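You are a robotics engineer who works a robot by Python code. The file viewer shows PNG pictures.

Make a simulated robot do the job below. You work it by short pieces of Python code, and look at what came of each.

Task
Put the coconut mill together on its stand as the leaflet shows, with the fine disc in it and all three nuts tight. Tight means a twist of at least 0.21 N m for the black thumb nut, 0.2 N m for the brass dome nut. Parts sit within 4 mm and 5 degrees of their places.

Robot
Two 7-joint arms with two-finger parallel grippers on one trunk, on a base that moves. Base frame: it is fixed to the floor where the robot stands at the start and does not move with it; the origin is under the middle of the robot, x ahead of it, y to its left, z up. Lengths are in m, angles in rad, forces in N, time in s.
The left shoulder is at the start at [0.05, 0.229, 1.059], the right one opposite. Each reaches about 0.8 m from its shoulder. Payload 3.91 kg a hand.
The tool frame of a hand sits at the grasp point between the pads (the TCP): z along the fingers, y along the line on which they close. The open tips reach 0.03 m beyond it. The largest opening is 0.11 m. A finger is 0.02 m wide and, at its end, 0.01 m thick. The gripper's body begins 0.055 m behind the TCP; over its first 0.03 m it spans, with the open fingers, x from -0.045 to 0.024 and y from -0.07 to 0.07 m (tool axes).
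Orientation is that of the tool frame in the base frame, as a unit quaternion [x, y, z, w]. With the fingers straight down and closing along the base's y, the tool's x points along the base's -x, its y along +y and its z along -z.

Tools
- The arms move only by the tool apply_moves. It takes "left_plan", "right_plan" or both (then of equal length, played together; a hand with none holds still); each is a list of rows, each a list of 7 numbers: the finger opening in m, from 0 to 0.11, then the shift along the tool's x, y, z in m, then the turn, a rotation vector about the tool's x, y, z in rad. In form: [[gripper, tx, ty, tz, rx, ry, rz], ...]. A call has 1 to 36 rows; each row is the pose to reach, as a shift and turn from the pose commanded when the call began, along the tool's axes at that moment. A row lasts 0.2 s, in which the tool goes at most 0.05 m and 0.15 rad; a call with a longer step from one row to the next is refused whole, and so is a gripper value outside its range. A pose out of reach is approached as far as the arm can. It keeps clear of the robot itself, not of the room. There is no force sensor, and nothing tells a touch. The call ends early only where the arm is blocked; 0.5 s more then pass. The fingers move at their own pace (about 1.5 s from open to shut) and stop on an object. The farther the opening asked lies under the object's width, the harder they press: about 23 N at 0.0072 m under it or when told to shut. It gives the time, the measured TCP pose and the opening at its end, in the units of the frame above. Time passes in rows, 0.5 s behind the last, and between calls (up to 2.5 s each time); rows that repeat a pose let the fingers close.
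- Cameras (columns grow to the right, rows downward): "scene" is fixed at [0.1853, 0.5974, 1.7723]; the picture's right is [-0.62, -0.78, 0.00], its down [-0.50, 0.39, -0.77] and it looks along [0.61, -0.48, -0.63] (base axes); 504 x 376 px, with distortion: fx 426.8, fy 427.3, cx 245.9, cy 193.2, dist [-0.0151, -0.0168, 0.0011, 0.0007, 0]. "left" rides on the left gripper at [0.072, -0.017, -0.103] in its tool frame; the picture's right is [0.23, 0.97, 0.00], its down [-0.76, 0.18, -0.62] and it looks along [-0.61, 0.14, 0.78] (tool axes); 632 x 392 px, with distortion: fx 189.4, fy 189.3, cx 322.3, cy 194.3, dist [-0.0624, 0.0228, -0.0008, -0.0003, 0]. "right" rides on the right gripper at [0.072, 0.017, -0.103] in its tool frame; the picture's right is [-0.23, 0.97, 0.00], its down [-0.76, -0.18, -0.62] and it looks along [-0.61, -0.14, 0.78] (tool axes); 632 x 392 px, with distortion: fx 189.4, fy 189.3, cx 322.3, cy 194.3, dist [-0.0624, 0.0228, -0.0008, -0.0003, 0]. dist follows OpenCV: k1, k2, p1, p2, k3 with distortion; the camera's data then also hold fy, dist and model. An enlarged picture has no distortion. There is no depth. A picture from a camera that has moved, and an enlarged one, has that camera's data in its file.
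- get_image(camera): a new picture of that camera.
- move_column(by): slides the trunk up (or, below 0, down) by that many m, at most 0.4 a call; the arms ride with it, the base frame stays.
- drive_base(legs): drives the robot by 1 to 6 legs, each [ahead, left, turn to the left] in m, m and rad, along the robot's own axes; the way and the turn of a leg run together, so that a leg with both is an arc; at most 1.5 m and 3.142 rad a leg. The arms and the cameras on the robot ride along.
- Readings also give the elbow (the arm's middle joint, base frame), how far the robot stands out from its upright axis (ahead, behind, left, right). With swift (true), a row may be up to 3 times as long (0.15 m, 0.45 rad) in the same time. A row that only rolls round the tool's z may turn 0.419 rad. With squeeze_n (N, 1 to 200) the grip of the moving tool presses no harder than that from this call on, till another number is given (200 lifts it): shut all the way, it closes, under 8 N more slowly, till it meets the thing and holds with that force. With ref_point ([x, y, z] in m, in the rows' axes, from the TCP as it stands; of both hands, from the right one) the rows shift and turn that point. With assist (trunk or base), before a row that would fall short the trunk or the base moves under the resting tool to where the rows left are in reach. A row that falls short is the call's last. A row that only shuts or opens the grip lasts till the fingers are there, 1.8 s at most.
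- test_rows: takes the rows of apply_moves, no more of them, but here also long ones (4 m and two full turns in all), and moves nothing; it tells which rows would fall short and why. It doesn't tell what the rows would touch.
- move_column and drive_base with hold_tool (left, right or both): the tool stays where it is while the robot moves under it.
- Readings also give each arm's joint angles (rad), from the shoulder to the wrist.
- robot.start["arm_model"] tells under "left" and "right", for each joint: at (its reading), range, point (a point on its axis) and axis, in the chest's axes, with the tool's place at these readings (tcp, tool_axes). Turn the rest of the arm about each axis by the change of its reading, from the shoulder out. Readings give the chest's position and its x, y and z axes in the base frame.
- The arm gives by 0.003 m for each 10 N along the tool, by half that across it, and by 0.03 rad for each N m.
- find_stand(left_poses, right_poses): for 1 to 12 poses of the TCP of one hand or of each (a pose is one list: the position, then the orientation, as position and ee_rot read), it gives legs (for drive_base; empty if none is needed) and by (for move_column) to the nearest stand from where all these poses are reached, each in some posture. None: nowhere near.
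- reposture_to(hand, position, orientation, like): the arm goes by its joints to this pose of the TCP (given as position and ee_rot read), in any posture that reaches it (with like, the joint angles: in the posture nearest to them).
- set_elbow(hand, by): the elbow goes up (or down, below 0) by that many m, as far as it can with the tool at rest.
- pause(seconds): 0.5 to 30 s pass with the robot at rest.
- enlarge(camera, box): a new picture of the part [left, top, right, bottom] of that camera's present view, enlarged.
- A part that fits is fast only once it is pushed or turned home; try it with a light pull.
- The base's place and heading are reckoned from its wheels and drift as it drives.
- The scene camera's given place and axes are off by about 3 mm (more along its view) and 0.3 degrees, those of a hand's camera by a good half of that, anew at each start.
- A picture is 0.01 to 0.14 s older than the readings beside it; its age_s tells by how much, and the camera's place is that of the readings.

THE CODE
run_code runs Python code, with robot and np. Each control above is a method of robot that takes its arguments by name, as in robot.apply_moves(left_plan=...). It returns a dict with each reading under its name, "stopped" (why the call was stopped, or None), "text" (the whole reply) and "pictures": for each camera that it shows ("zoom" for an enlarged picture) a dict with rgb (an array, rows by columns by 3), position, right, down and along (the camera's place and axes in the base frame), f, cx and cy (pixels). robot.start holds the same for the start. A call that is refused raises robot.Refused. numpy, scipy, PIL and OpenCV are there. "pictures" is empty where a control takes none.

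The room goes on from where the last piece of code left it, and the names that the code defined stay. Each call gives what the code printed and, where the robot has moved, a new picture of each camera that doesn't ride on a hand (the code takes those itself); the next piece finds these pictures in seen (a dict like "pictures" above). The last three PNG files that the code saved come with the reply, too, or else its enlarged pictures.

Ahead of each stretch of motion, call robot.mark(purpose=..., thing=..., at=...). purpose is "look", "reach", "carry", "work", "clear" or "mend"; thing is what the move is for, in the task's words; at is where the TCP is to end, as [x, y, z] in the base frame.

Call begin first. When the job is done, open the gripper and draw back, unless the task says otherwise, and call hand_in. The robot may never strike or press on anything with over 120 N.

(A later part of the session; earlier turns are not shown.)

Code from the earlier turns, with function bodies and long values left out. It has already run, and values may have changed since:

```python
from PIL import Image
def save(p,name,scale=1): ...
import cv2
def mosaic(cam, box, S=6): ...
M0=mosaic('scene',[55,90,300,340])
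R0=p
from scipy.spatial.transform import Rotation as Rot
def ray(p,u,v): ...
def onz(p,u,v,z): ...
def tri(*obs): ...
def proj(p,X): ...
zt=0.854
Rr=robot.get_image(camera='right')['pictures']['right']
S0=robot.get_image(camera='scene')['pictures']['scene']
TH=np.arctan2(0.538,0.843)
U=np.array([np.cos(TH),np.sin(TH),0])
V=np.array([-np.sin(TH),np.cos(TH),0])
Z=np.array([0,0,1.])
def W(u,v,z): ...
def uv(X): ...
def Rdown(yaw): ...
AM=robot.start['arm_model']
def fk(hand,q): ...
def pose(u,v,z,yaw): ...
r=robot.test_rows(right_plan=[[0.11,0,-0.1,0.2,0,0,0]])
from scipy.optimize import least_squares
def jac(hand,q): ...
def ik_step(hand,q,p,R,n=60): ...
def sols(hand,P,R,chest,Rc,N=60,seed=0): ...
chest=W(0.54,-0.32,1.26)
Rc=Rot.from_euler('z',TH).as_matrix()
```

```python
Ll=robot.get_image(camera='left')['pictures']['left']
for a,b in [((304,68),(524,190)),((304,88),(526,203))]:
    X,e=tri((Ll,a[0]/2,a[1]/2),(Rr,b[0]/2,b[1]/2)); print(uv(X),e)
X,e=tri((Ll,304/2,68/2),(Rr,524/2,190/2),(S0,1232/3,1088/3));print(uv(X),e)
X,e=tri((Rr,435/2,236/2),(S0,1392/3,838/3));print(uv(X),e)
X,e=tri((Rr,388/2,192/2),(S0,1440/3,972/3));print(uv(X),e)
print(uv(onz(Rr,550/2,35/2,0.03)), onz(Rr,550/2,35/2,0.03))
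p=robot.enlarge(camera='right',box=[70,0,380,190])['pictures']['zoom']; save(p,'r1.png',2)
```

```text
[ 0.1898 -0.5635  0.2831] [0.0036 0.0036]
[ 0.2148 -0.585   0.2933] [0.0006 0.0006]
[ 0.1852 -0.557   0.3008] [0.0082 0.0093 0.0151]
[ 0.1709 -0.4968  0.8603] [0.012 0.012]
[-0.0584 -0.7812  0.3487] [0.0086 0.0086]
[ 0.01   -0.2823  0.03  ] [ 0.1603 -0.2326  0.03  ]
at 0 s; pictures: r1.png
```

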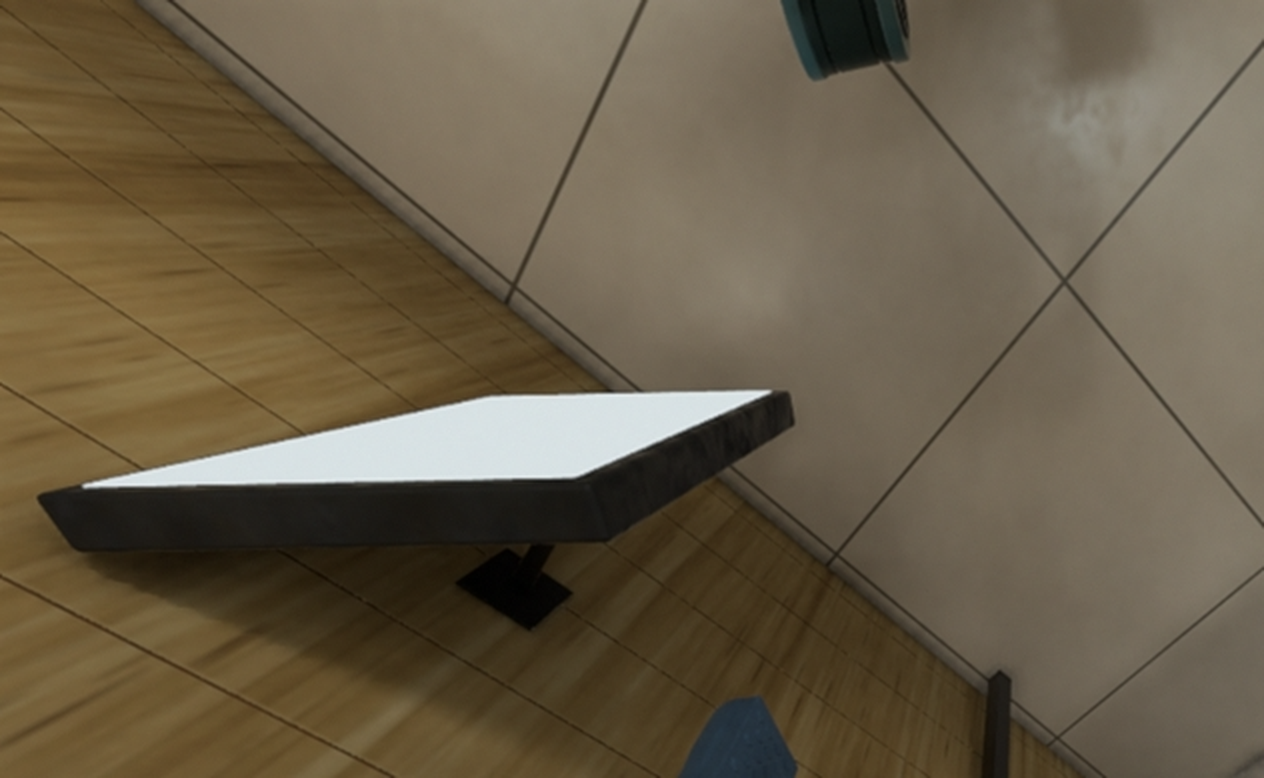

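```python
tgt=W(0.53,-0.25,0)[:2]-np.array([-0.0027,-0.0021]); th=TH+0.003
c,s=np.cos(0.003),np.sin(0.003); tgt=np.array([[c,-s],[s,c]])@tgt
Vm=np.array([[np.sin(th)/th,-(1-np.cos(th))/th],[(1-np.cos(th))/th,np.sin(th)/th]])
a,l=np.linalg.solve(Vm,tgt); print(a,l,th)
robot.mark(purpose='reach',thing='hopper of the coconut mill',at=[float(x) for x in W(0.87,-0.56,0.93)])
r=robot.drive_base(legs=[[float(a),float(l),float(th)]]); print(r['text'])
if not r['stopped']:
    r=robot.move_column(by=0.18,hold_tool='both'); print(r['text'])
ST=r
for c in ['left','right']:
    p=robot.get_image(camera=c)['pictures'][c]; save(p,c+'.png',2)
```

```text
0.5901204201808556 -0.09056434063359727 0.5710329977495633
time_s: 3.7
left_position: [0.7049, 0.6279, 1.2477]
left_ee_rot: [-0.285, 0.959, 0.0, -0.001]
left_gripper_width: 0.11
left_joint angles: [-0.325, 2.508, 0.606, 1.058, 2.351, -2.011, 0.119]
left_elbow: [0.4739, 0.4972, 1.2988]
right_position: [0.9389, 0.2753, 1.2684]
right_ee_rot: [-0.286, 0.958, 0.001, 0.001]
right_gripper_width: 0.11
right_joint angles: [2.569, 0.033, -1.977, 0.833, -0.597, 2.011, -2.328]
right_elbow: [0.8801, 0.0161, 1.3157]
trunk travel left (down, up): [-0.279, 0.224]
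robot x, y, heading: [0.5723, 0.0788, 0.577]
stands out: [0.463, 0.295, 0.475, 0.295]
chest position: [0.5721, 0.0784, 1.0592]
chest axes: [[0.8366, 0.5478, -0.0002], [-0.5478, 0.8366, 0.0], [0.0002, 0.0001, 1.0]]
time_s: 6.9
left_position: [0.7053, 0.6285, 1.247]
left_ee_rot: [-0.285, 0.959, 0.0, -0.001]
left_gripper_width: 0.11
left_joint angles: [-0.304, 2.217, 0.463, 1.656, 2.187, -1.593, 0.342]
left_elbow: [0.4197, 0.5463, 1.4157]
right_position: [0.9381, 0.2765, 1.2681]
right_ee_rot: [-0.285, 0.959, -0.001, 0.0]
right_gripper_width: 0.11
right_joint angles: [2.475, 0.239, -2.065, 1.534, -0.689, 1.47, -2.122]
right_elbow: [0.9338, -0.0214, 1.4735]
trunk travel left (down, up): [-0.459, 0.044]
robot x, y, heading: [0.5726, 0.0789, 0.577]
stands out: [0.462, 0.295, 0.543, 0.353]
chest position: [0.5716, 0.0785, 1.2374]
chest axes: [[0.8365, 0.5479, 0.0], [-0.5479, 0.8365, 0.0], [0.0, 0.0, 1.0]]
at 7 s; pictures: scene, left.png, right.png
```

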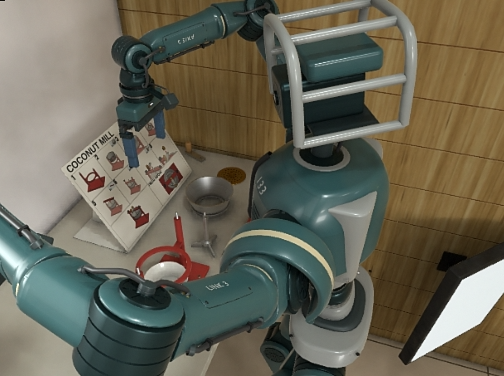

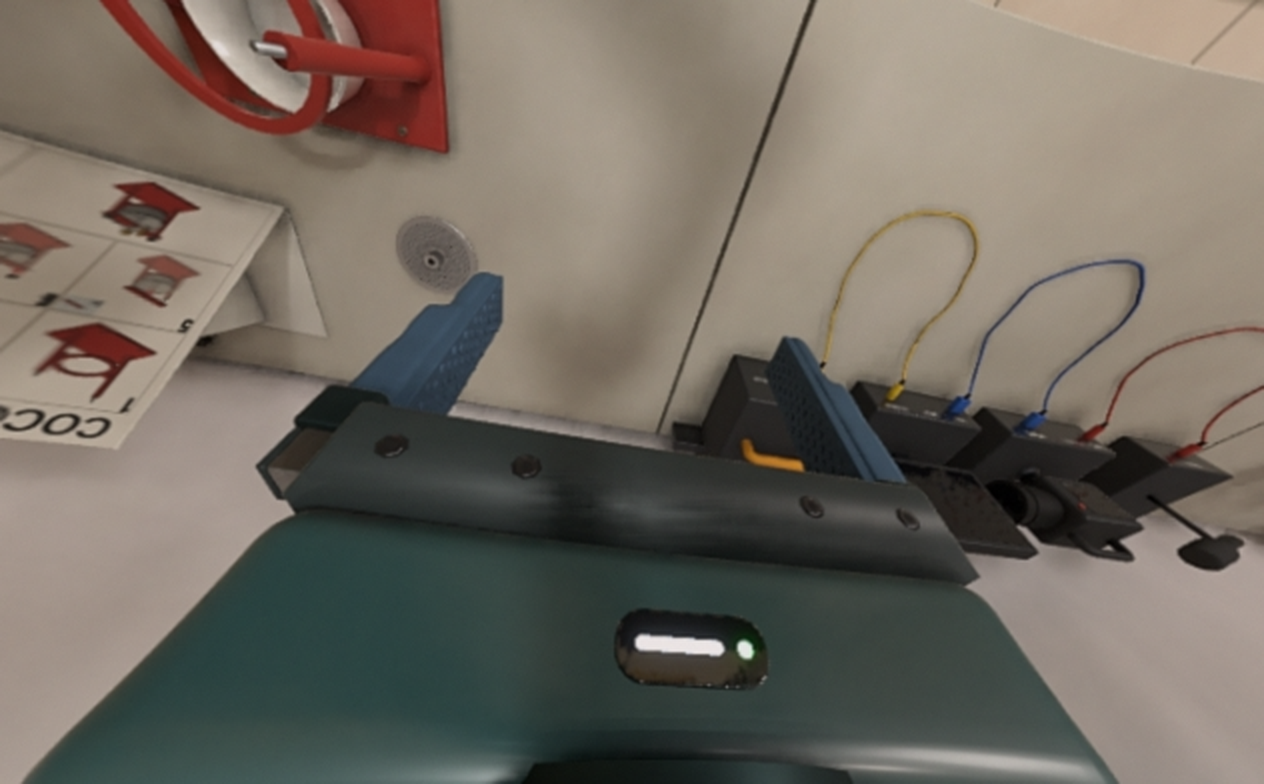

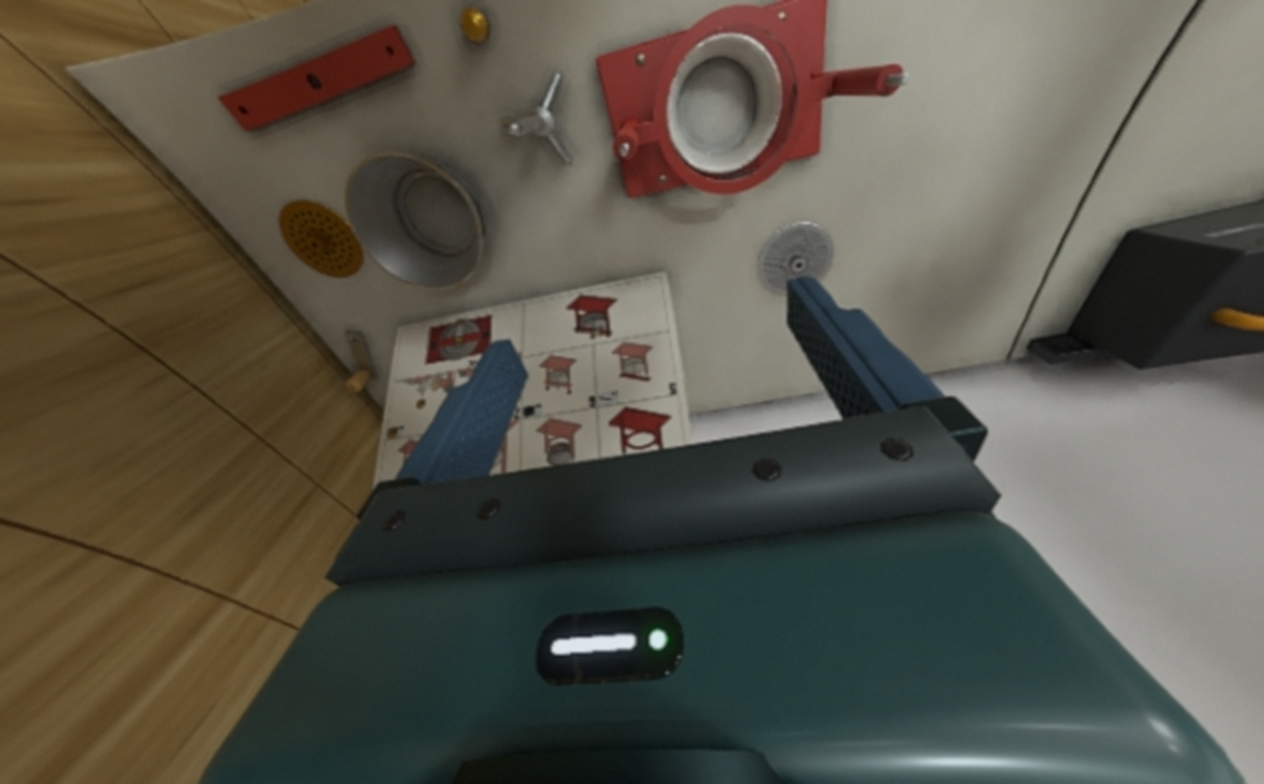

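```python
R1=mosaic('right',[20,0,460,215],S=5); save(R1,'R1.png'); print(R1['rgb'].shape)
L1=mosaic('left',[20,0,260,215],S=5); save(L1,'L1.png'); print(L1['rgb'].shape)
```

```text
(1424, 2284, 3)
(1426, 1732, 3)
at 7 s; pictures: L1.png
```

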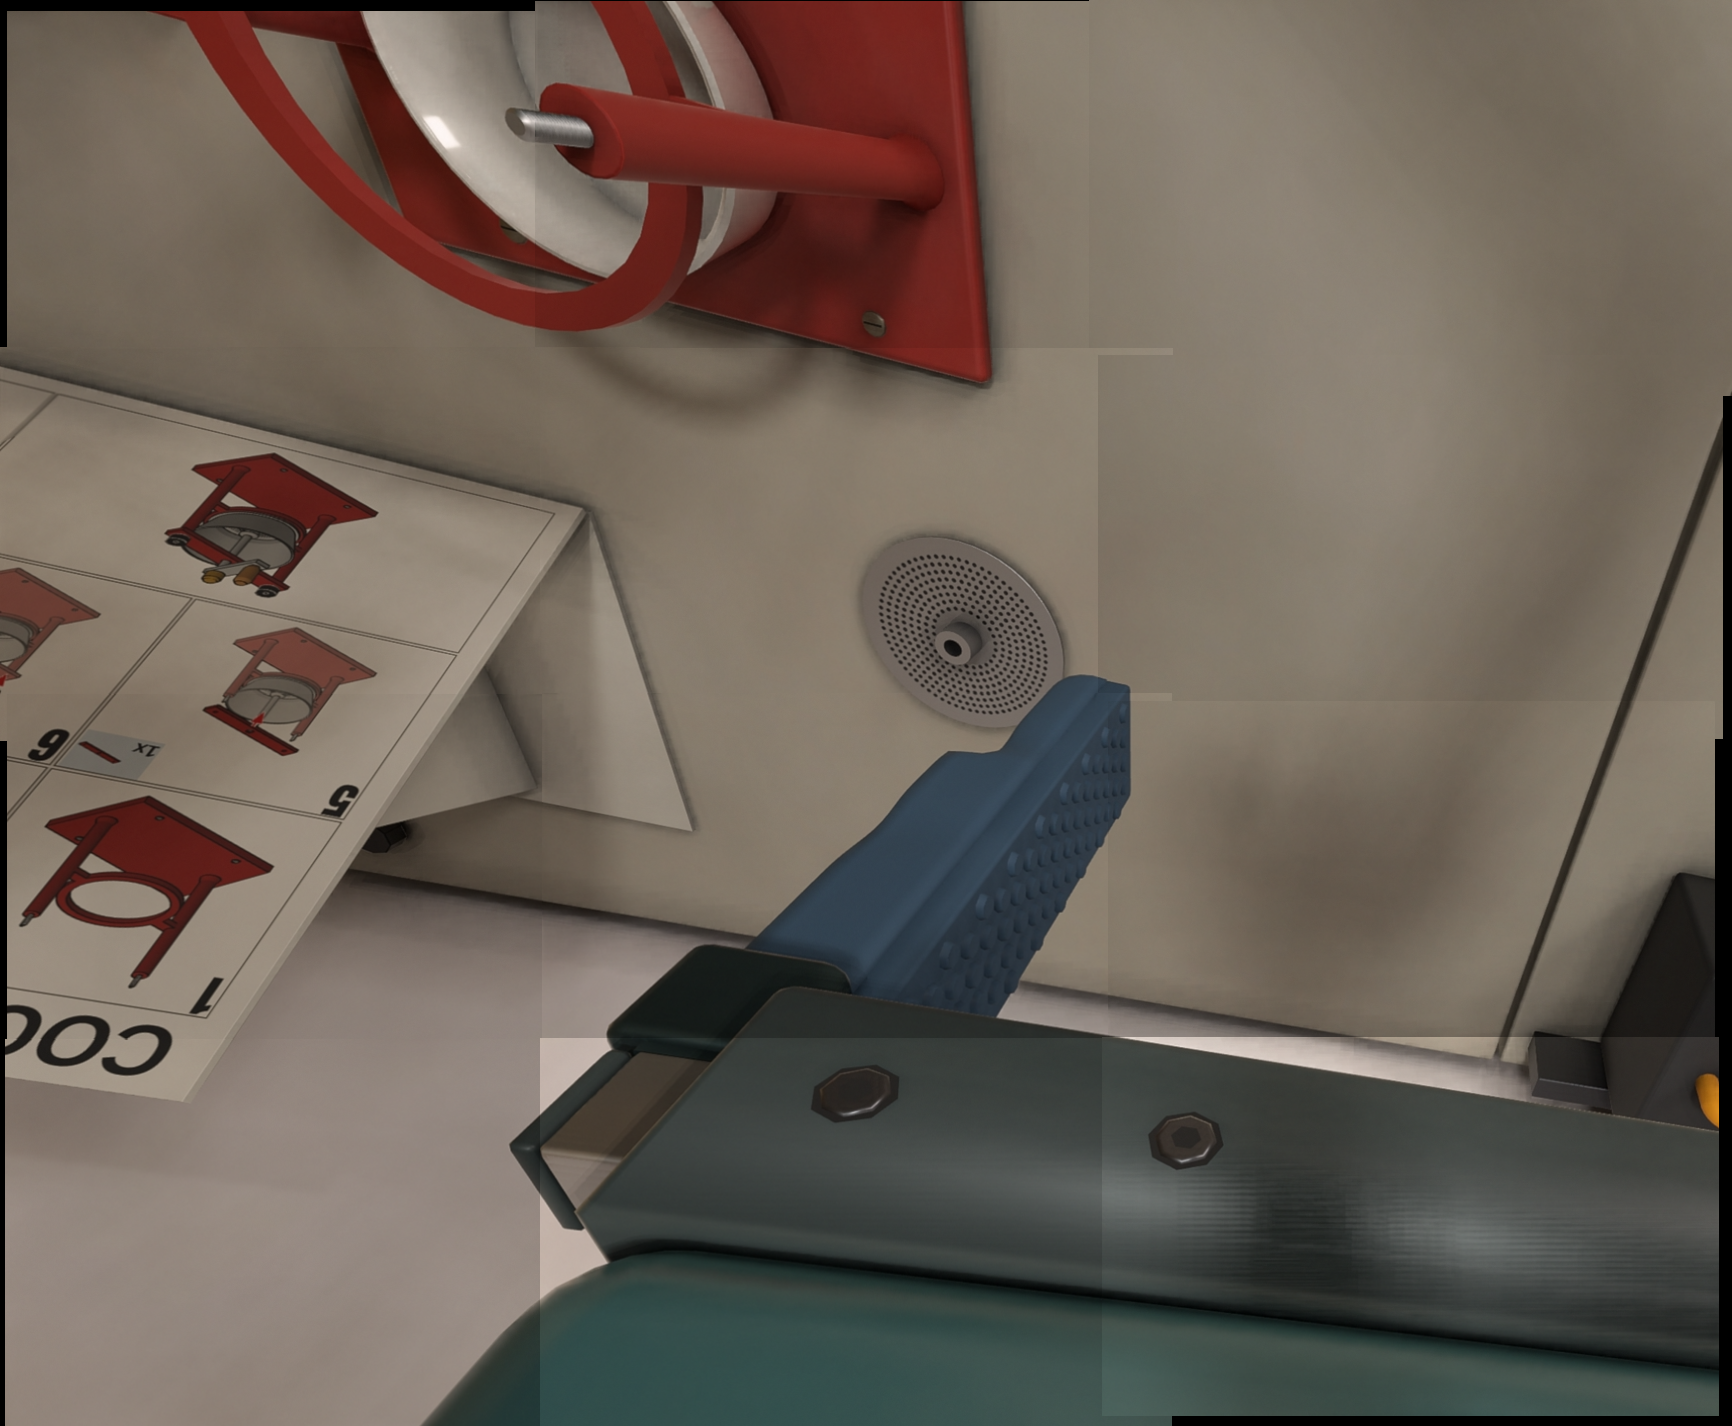

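View /workdir/runs/start0/R1.png

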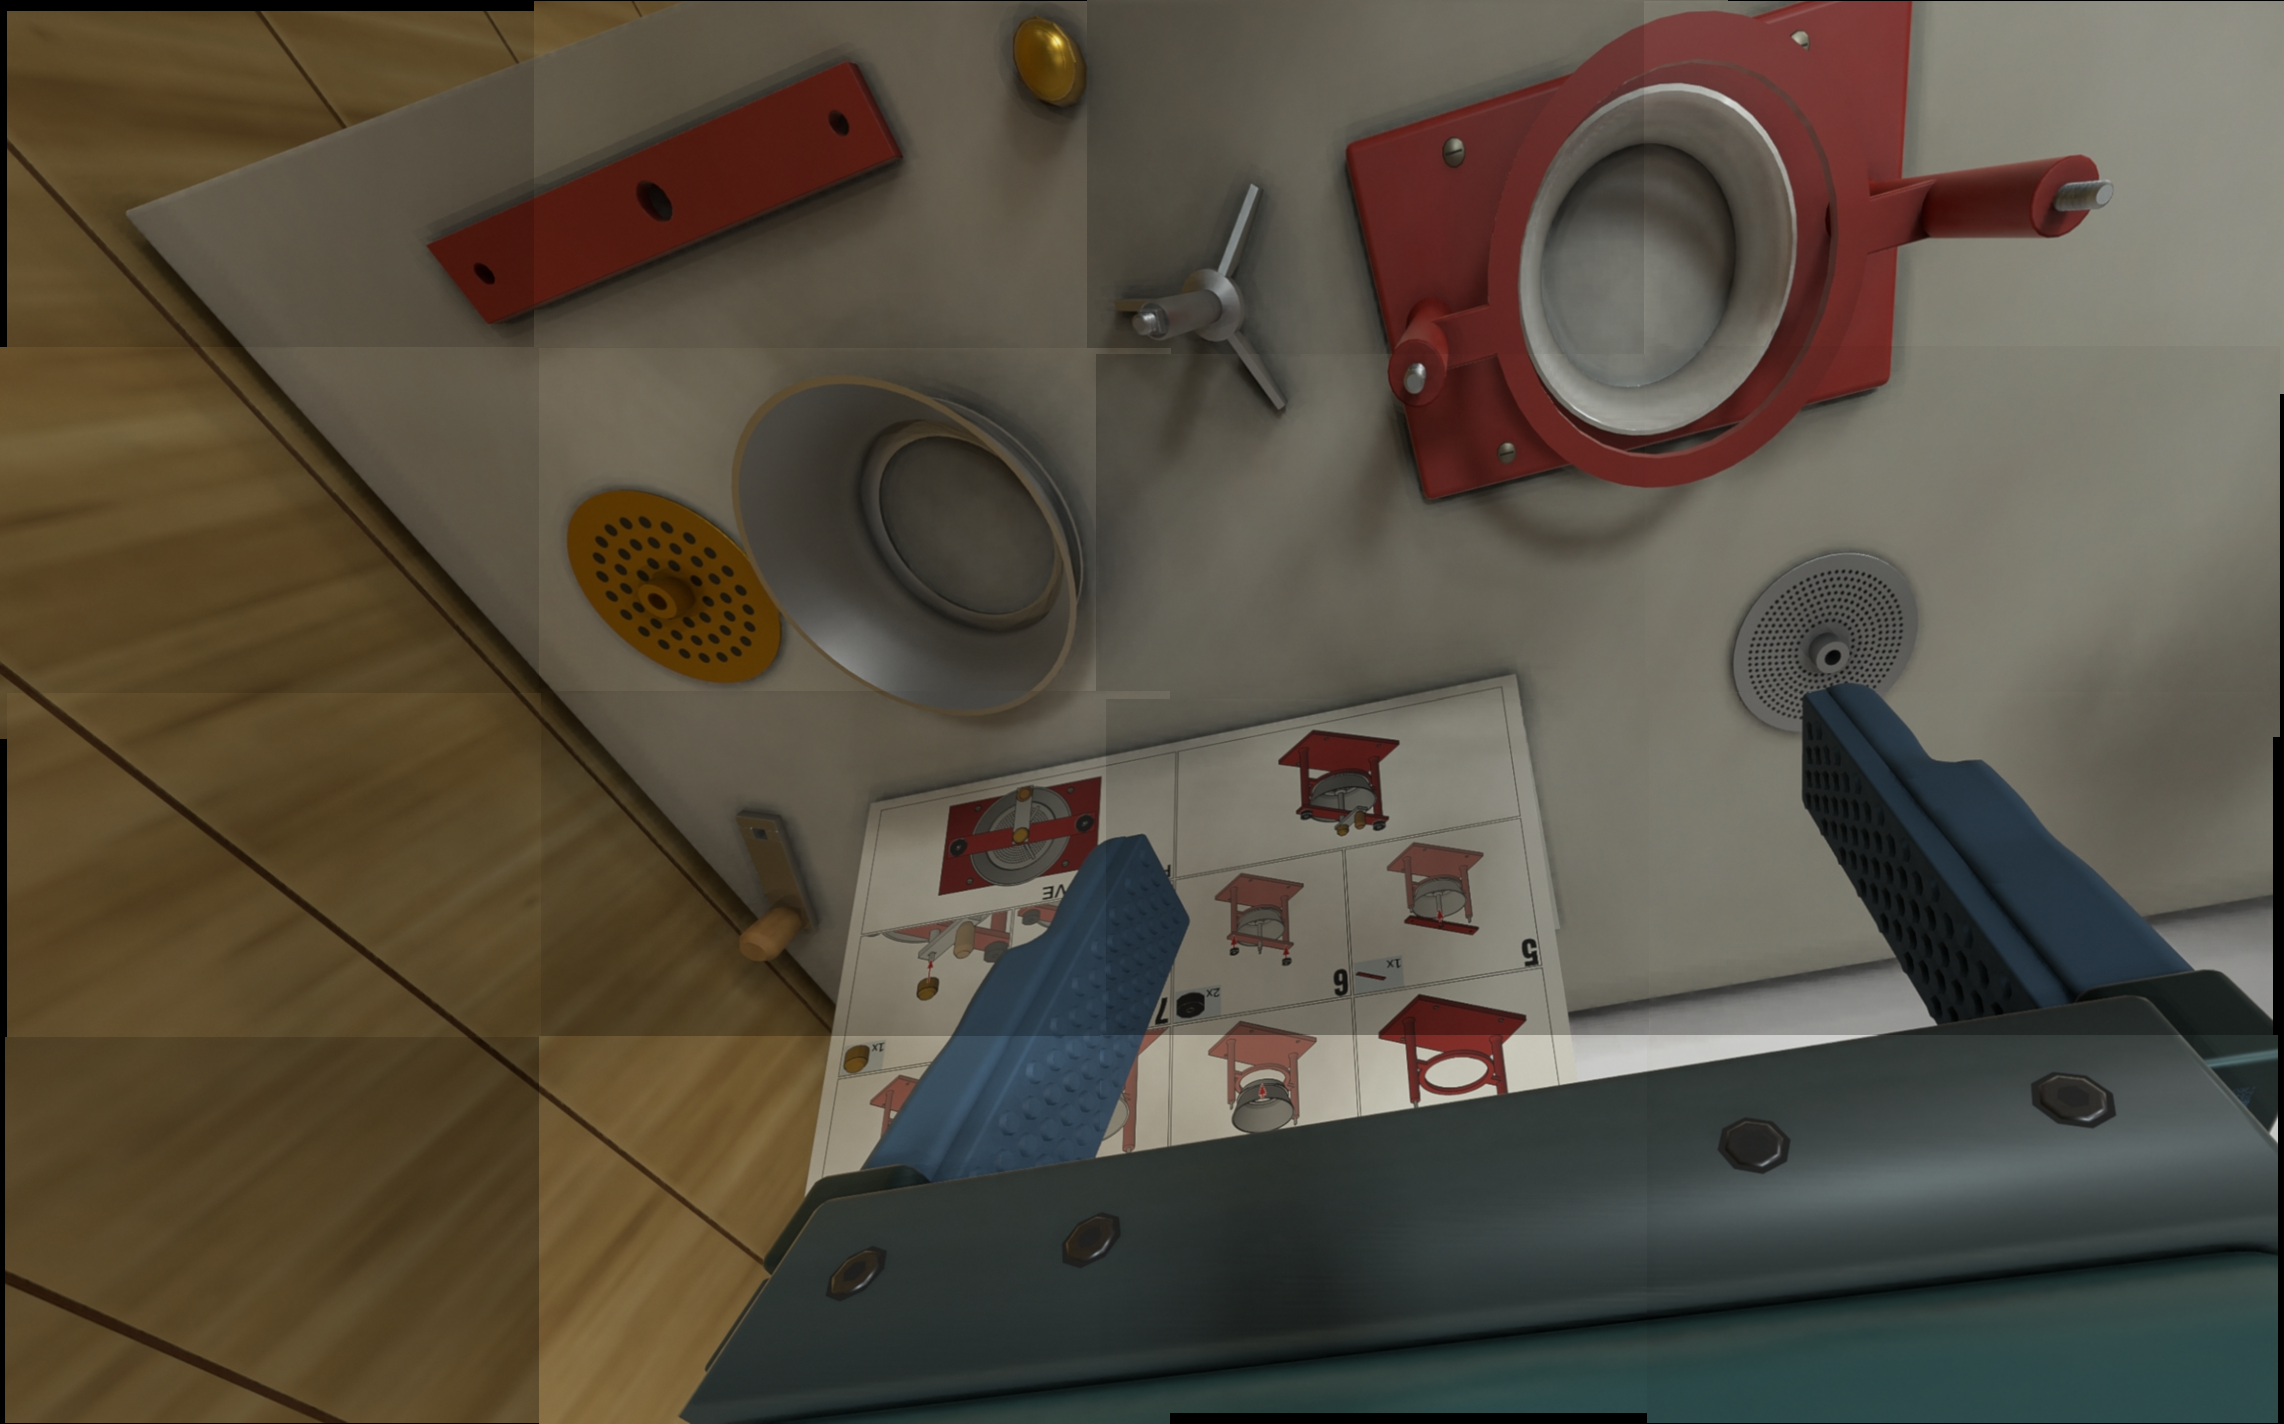

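```python
print('nut',uv(onz(L1,390,836,0.862)))
print('back wall',uv(onz(L1,350,872,zt)),uv(onz(L1,750,943,zt)),uv(onz(L1,1500,1062,zt)))
print('leaf foot',uv(onz(L1,588,510,zt)),uv(onz(L1,693,830,zt)),uv(onz(L1,538,790,zt)))
print('disc',uv(onz(L1,962,632,zt+.002)))
X,e=tri((L1,188,1100),(M0,38,472)); print('leaf top left',uv(X),e)
p=robot.enlarge(camera='left',box=[70,150,135,190])['pictures']['zoom']; save(p,'l1.png',2)
```

```text
nut [ 1.307  -0.4588  0.862 ]
back wall [ 1.3524 -0.5077  0.854 ] [ 1.3541 -0.2654  0.854 ] [1.3425 0.2778 0.854 ]
leaf foot [ 1.0696 -0.2765  0.854 ] [ 1.263  -0.2782  0.854 ] [ 1.2545 -0.3633  0.854 ]
disc [ 1.0883 -0.0972  0.856 ]
leaf top left [ 1.2416 -0.3002  1.107 ] [0.0003 0.0003]
at 7 s; pictures: l1.png
```

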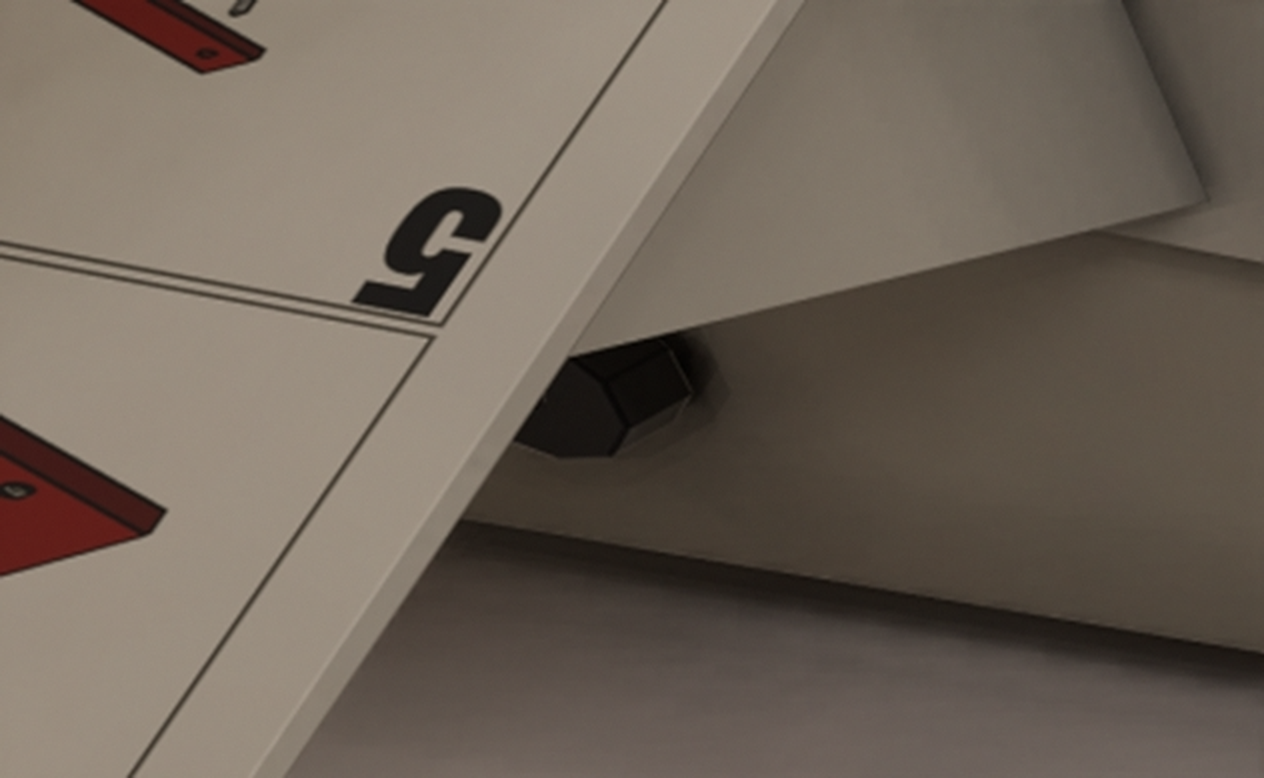

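```python
p=robot.enlarge(camera='scene',box=[85,55,245,175])['pictures']['zoom']; save(p,'a.png',2.5); Sa=p
p=robot.enlarge(camera='scene',box=[180,180,440,376])['pictures']['zoom']; save(p,'b.png',2.5)
p=robot.enlarge(camera='left',box=[280,80,632,300])['pictures']['zoom']; save(p,'c.png',2)
```

```text
at 7 s; pictures: a.png, b.png, c.png
```

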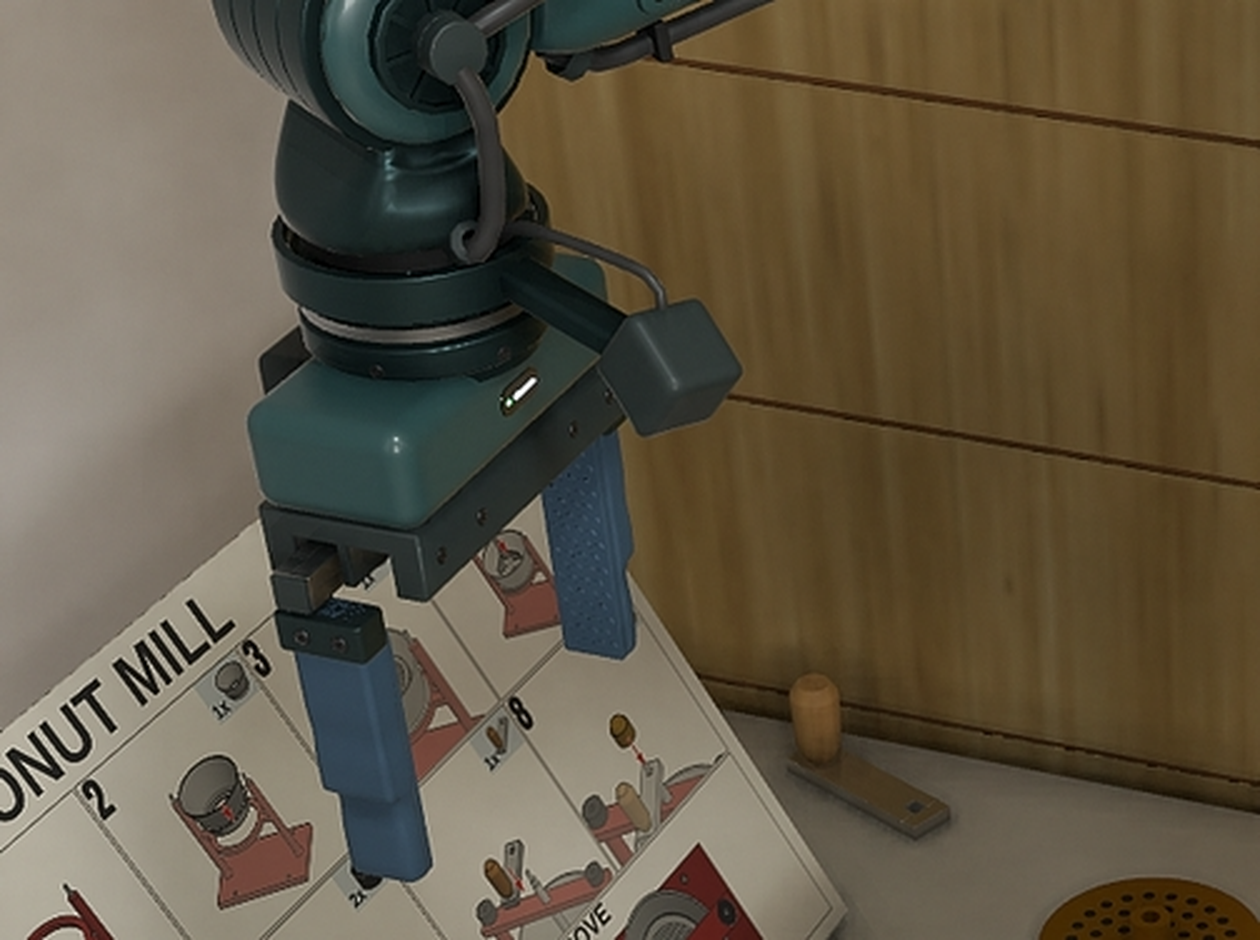

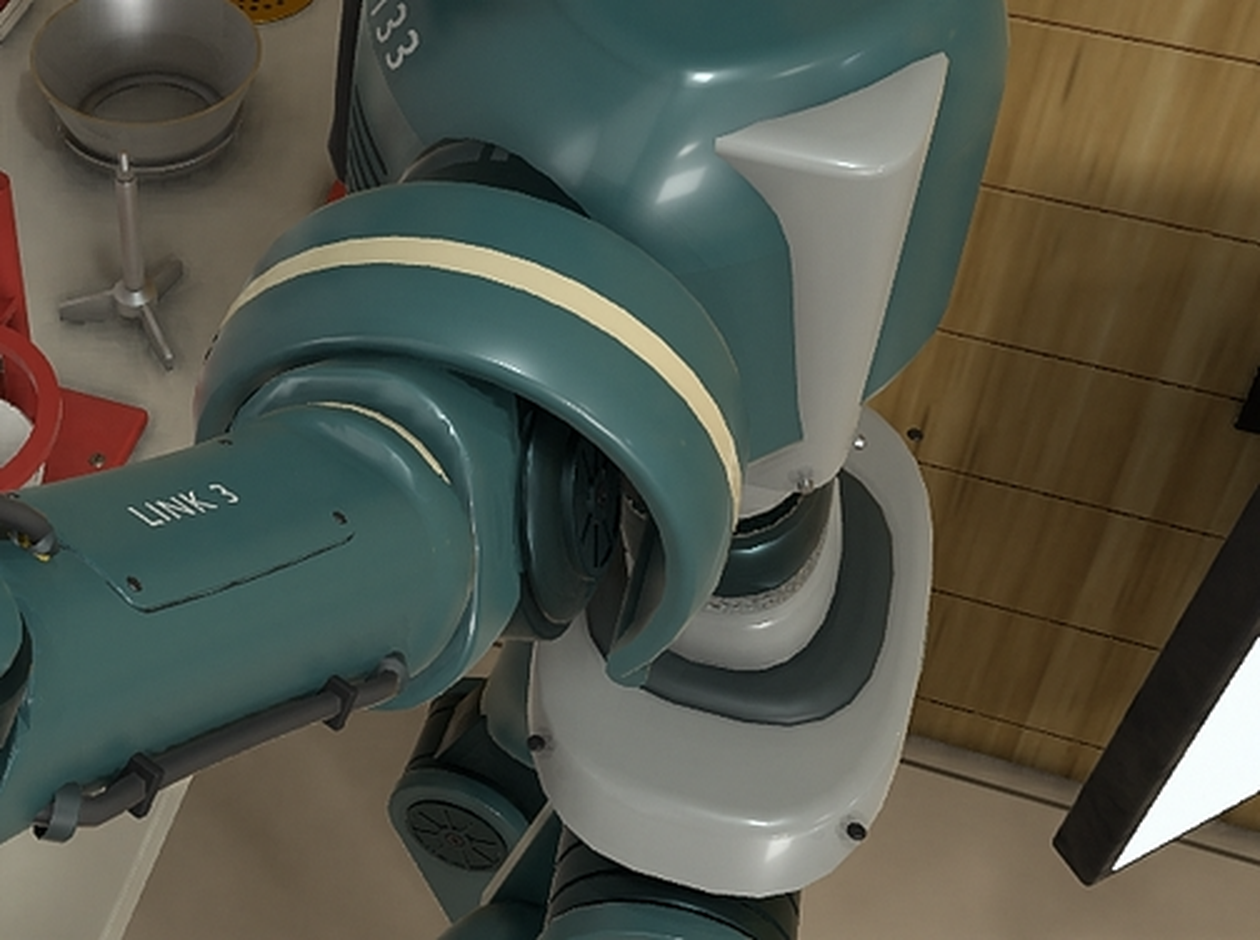

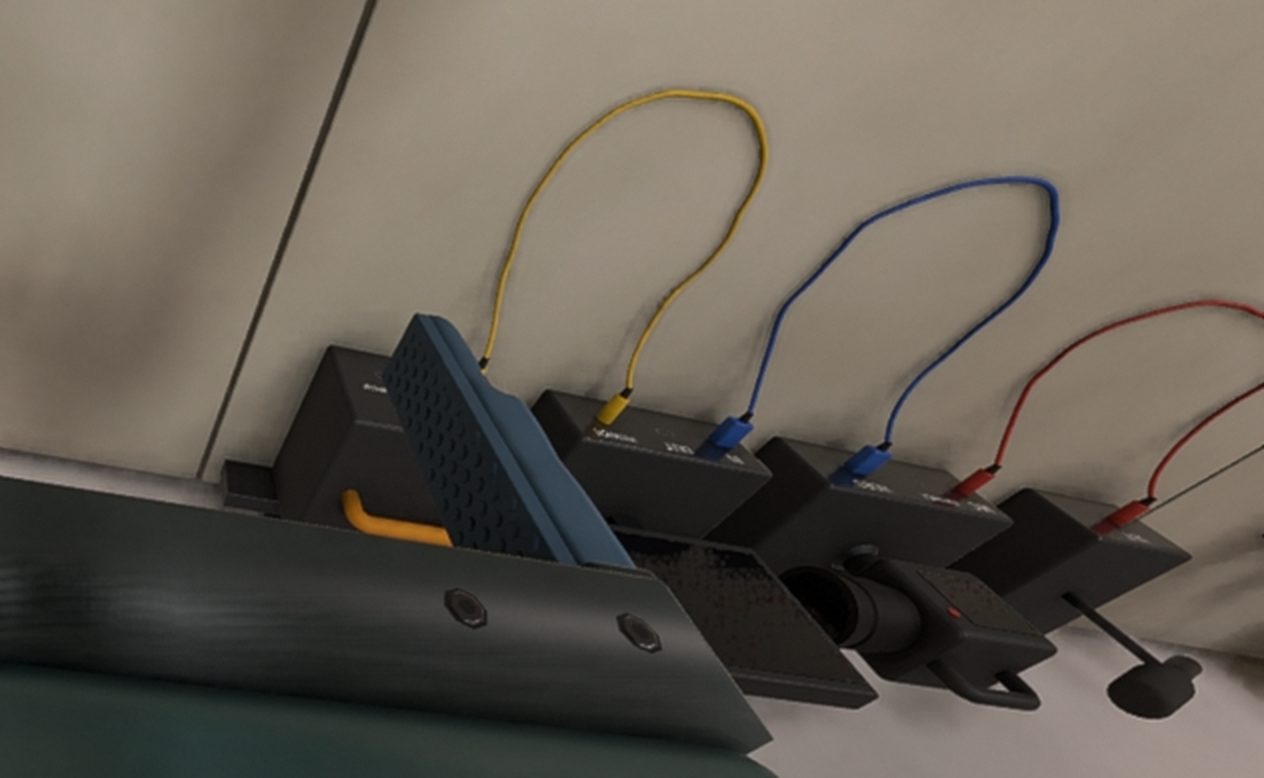

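```python
def camR(p): 
    R=np.array([p['right'],p['down'],p['along']]).T
    u,s,vt=np.linalg.svd(R); return u@vt
def tool(r,h): return np.array(r[h+'_position']),Rot.from_quat(r[h+'_ee_rot']).as_matrix()
for h,p,r in [('left',Ll,robot.start),('left',L1,ST),('right',Rr,robot.start),('right',R1,ST)]:
    t,R=tool(r,h); print(h,R.T@(p['position']-t),(R.T@camR(p)).T.ravel())
print(ST['left_position'],ST['left_ee_rot'],ST['left_joint angles'],L1['position'],L1['right'])
# picture registry
PICS={}
def reg(name,p,cam,epoch): 
    PICS[name]=dict(p); PICS[name]['cam']=cam; PICS[name]['epoch']=epoch
reg('M0',M0,'scene',1); reg('R1',R1,'right',1); reg('L1',L1,'left',1)
OBS=[]
def ob(pic,**kw):
    for k,v in kw.items(): OBS.append((pic,k,v[0],v[1],v[2] if len(v)>2 else 1.2))
ob('M0',studL=(501,1066),studR=(736,735),sNL=(730,1372),sNR=(871,1117),sFL=(485,1295),fine=(173,1233),coarse=(1063,495),bh1=(1275,582),bh2=(1232,685),bh3=(1185,800),crh=(884,411),rtip=(903,734),lfBL=(447,978,3),lfBR=(831,492,3),tcorner=(1431,474,3),lfTL=(38,472,3),footL=(115,884,3))
ob('R1',studL=(2104,192),studR=(1414,380),sNL=(1801,39),sNR=(1454,152),sFR=(1507,452),fine=(1832,657),coarse=(657,602),bh1=(484,273),bh2=(654,201),bh3=(838,122),crh=(760,832),rtip=(1140,323,2),lfBL=(1516,676,3),lfBR=(870,803,3),tcorner=(127,214,3))
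ob('L1',studL=(515,122),sFL=(874,324),fine=(952,648),lfBL=(586,510,3),lfTL=(188,1100,3),footL=(693,830,3))
CAL={'left':np.zeros(6),'right':np.zeros(6),'scene':np.zeros(6)}
def corrected(p,d):
    R=camR(p); q=dict(p); R2=R@Rot.from_rotvec(d[3:]).as_matrix()
    q['position']=np.array(p['position'])+R@d[:3]; q['right'],q['down'],q['along']=R2.T; return q
PD={};PT={}
def C(name):
    p=PICS[name]; return corrected(p,CAL[p['cam']]+PD.get(name,np.zeros(6)))
def adjust(extra=None,verbose=True):
    from collections import Counter
    cnt=Counter(o[1] for o in OBS); names=[k for k in cnt if cnt[k]>1]
    pics=sorted({o[0] for o in OBS if PICS[o[0]]['cam']!='scene'})
    X0=[PT[k] if k in PT else tri(*[(C(o[0]),o[2],o[3]) for o in OBS if o[1]==k])[0] for k in names]
    cams=['left','right','scene']
    x0=np.r_[np.concatenate([CAL[c] for c in cams]),np.concatenate([PD.get(n,np.zeros(6)) for n in pics]),np.ravel(X0)]
    def unpack(x):
        cal={c:x[6*i:6*i+6] for i,c in enumerate(cams)}; pd={n:x[18+6*i:24+6*i] for i,n in enumerate(pics)}
        P=dict(zip(names,x[18+6*len(pics):].reshape(-1,3))); return cal,pd,P
    obs=[o for o in OBS if o[1] in names]
    def f(x):
        cal,pd,P=unpack(x); res=[]
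        cp={n:corrected(PICS[n],cal[PICS[n]['cam']]+pd.get(n,0)) for n in {o[0] for o in obs}}
        for n,k,u,v,s in obs: res+=list((proj(cp[n],P[k])[0]-[u,v])/s)
        for c in cams: res+=list(cal[c]/(np.r_[[.03]*3,[.03]*3] if c=='scene' else np.r_[[.0012]*3,[.002]*3]))
        for n in pics: res+=list(pd[n]/np.r_[[.0004]*3,[.001]*3])
        if extra: res+=list(extra(P))
        return np.array(res)
    s=least_squares(f,x0,x_scale=1e-3); cal,pd,P=unpack(s.x); CAL.update(cal);PD.update(pd);PT.update(P)
    if verbose:
        r=s.fun[:2*len(obs)].reshape(-1,2); print('rms',r.std())
        for o,e in zip(obs,r):
            if np.abs(e).max()>2: print('  big',o,e)
        for c in cams: print(c,CAL[c]*1000)
        for k in names: print(k,uv(P[k]))
def extra(P):
    return [(P['studL'][2]-P['studR'][2])/2e-4,(P['bh1'][2]-P['bh3'][2])/2e-4,(P['bh1'][2]-P['bh2'][2])/2e-4,(P['sNL'][2]-P['sNR'][2])/2e-4,(P['sNL'][2]-P['sFL'][2])/2e-4,(P['fine'][2]-P['coarse'][2])/2e-4]
adjust(extra)
```

```text
left [ 0.0729 -0.0186 -0.1019] [ 0.2303  0.9731 -0.0009 -0.7614  0.1796 -0.6229 -0.606   0.1442  0.7823]
left [ 0.0734 -0.0175 -0.1026] [ 0.2295  0.9733  0.0008 -0.7599  0.1797 -0.6247 -0.6082  0.1428  0.7808]
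right [ 0.0735  0.0161 -0.1041] [-0.227   0.9739  0.0004 -0.7613 -0.1772 -0.6238 -0.6074 -0.1419  0.7816]
right [ 0.071   0.0162 -0.1039] [-0.2272  0.9738 -0.0035 -0.7611 -0.1798 -0.6232 -0.6075 -0.139   0.782 ]
[0.7053, 0.6285, 1.247] [-0.285, 0.959, 0.0, -0.001] [-0.304, 2.217, 0.463, 1.656, 2.187, -1.593, 0.342] [0.6536 0.5738 1.3497] [-0.7238  0.69    0.0002]
rms 0.3584238951597851
left [-0.337   0.9533  1.0034 -0.0004  0.3814 -0.2275]
right [-0.3074 -0.9463 -1.0057 -0.0174  1.1715 -0.4109]
scene [ 5.812   5.1851 -0.3526  1.1147 -6.5708 -5.2406]
studL [ 0.8931 -0.0889  1.0654]
studR [ 0.8943 -0.2764  1.0655]
sNL [ 0.835  -0.1117  0.8747]
sNR [ 0.8372 -0.2524  0.8747]
sFL [ 0.9496 -0.1115  0.8747]
fine [ 1.0894 -0.0925  0.8784]
coarse [ 0.921  -0.712   0.8784]
bh1 [ 0.7825 -0.6857  0.8696]
bh2 [ 0.7779 -0.5925  0.8696]
bh3 [ 0.7729 -0.499   0.8696]
crh [ 1.0593 -0.7633  0.8728]
rtip [ 0.864  -0.3685  0.9977]
lfBL [ 1.0667 -0.2683  0.8649]
lfBR [ 1.0605 -0.689   0.8627]
tcorner [ 0.7291 -0.8315  0.858 ]
lfTL [ 1.2232 -0.2769  1.1197]
footL [ 1.258  -0.2711  0.862 ]
at 7 s; pictures: none, as the robot has not moved
```

```python
from scipy.ndimage import map_coordinates, gaussian_filter
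def circ(c,r,n=72,nrm=None,a0=0,a1=360):
    a=np.radians(np.linspace(a0,a1,n,endpoint=False))
    if nrm is None: e1,e2=U,V
    else:
        nrm=np.array(nrm)/np.linalg.norm(nrm); e1=U-nrm*(U@nrm); e1/=np.linalg.norm(e1); e2=np.cross(nrm,e1)
    return np.array(c)+r*(np.outer(np.cos(a),e1)+np.outer(np.sin(a),e2))
def fitpts(obs,x0,fix={}):
    # obs: list of (pic,[(u,v),...]); x=(u,v,z,r) horizontal circle
    free=[i for i in range(4) if i not in fix]
    def full(y):
        x=np.array(x0,float); x[free]=y
        for k,v in fix.items(): x[k]=v
        return x
    def f(y):
        x=full(y); res=[]
        for p,pts in obs:
            for u,v in pts:
                X=uv(onz(p,u,v,x[2])); res.append(np.hypot(X[0]-x[0],X[1]-x[1])-x[3])
        return np.array(res)*1000
    s=least_squares(f,np.array(x0,float)[free],x_scale=1e-3,loss='soft_l1',f_scale=0.3)
    return full(s.x),float(np.median(np.abs(s.fun)))
def edges(p,P3,rng=4,n=None):
    im=gaussian_filter(np.asarray(p['rgb']).astype(float),(0.8,0.8,0))
    q=proj(p,P3); t=np.gradient(q,axis=0); t/=np.linalg.norm(t,axis=1)[:,None]; nn=np.stack([-t[:,1],t[:,0]],1)
    s=np.arange(-rng-1,rng+1.01,0.25); out=[]
    for a,b in zip(q,nn):
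        pts=a+np.outer(s,b)
        if pts.min()<1 or pts[:,0].max()>im.shape[1]-2 or pts[:,1].max()>im.shape[0]-2: continue
        pr=np.stack([map_coordinates(im[...,k],[pts[:,1],pts[:,0]],order=1) for k in range(3)],1)
        g=np.linalg.norm(pr[4:]-pr[:-4],axis=1); i=np.argmax(g)
        if g[i]>4 and 0<i<len(g)-1: out.append(pts[i+2])
    return out
def fitc(pics,x0,fix={},rng=(6,3,2),arcs=None):
    x=np.array(x0,float)
    for k,v in fix.items(): x[k]=v
    for g in rng:
        obs=[(p,edges(p,circ(W(*x[:3]),x[3],60,None,*(arcs[i] if arcs else (0,360))),g)) for i,p in enumerate(pics)]
        x,e=fitpts(obs,x,fix)
    return x,e
def show(p,name,curves=[],pts=[],box=None,scale=1):
    im=np.asarray(p['rgb']).astype(np.uint8); x0=y0=0
    if box is not None: x0,y0,x1,y1=[int(b) for b in box]; x0=max(x0,0);y0=max(y0,0); im=im[y0:y1,x0:x1]
    im=np.ascontiguousarray(cv2.resize(im,None,fx=scale,fy=scale,interpolation=cv2.INTER_CUBIC))
    T=lambda q:(q-[x0,y0]+0.5)*scale-0.5
    for c in curves:
        for a in T(proj(p,c)): cv2.circle(im,(int(round(a[0])),int(round(a[1]))),1,(0,255,0),-1)
    for X in pts:
        a=T(proj(p,X))[0]; cv2.drawMarker(im,(int(round(a[0])),int(round(a[1]))),(0,255,255),cv2.MARKER_CROSS,14,1)
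    Image.fromarray(im).save(name)
cM,cR,cL=C('M0'),C('R1'),C('L1')
rim,e=fitpts([(cM,[(786,612),(1077,603),(932,519),(932,700)]),(cR,[(732,490),(845,376),(1078,605),(965,716)])],[.93,-.55,.93,.075]); print('rim',rim,e)
rim,e=fitc([cM,cR],rim,rng=(2,2)); print('rim',rim,e)
hole,e=fitpts([(cM,[(936,647),(860,683),(1010,672)]),(cR,[(879,495),(940,435),(1057,560),(995,615)])],[.93,-.55,.86,.045]); print('hop hole',hole,e)
ring,e=fitpts([(cM,[(670,935),(826,1050),(493,1062),(640,1192)]),(cR,[(1705,11),(1652,487),(1489,290),(1869,215)])],[.893,-.183,.97,.07]); print('ring outer',ring,e)
ringi,e=fitpts([(cR,[(1690,61),(1839,225),(1520,285),(1655,452)]),(cM,[(660,951),(640,1168),(800,1050)])],[.893,-.183,.97,.06]); print('ring inner',ringi,e)
disc,e=fitpts([(cM,[(53,1285),(303,1233),(205,1160),(150,1358)]),(cR,[(1734,660),(1917,620),(1850,552)]),(cL,[(862,600),(935,537),(1065,660),(990,727)])],[1.09,-.09,.86,.05]); disc,e=fitc([cM,cR,cL],disc,rng=(3,2)); print('disc',disc,e)
cs=[circ(W(*x[:3]),x[3]) for x in (rim,hole,ring,ringi,disc)]
show(cM,'a.png',cs,box=[0,450,1200,1450]); show(cR,'b.png',cs,box=[700,0,2000,760])
```

```text
rim [ 0.9269 -0.5362  0.9275  0.0756] 0.15556354248241755
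rim [ 0.9265 -0.536   0.9279  0.0756] 0.17214960537031976
hop hole [ 0.9271 -0.5369  0.8618  0.0445] 0.198396988925785
ring outer [ 0.8935 -0.183   0.9677  0.0681] 0.528595135169875
ring inner [ 0.8923 -0.1822  0.9696  0.0567] 0.40259373307643953
disc [ 1.0897 -0.092   0.8633  0.0514] 0.22807552936290193
at 7 s; pictures: a.png, b.png
```

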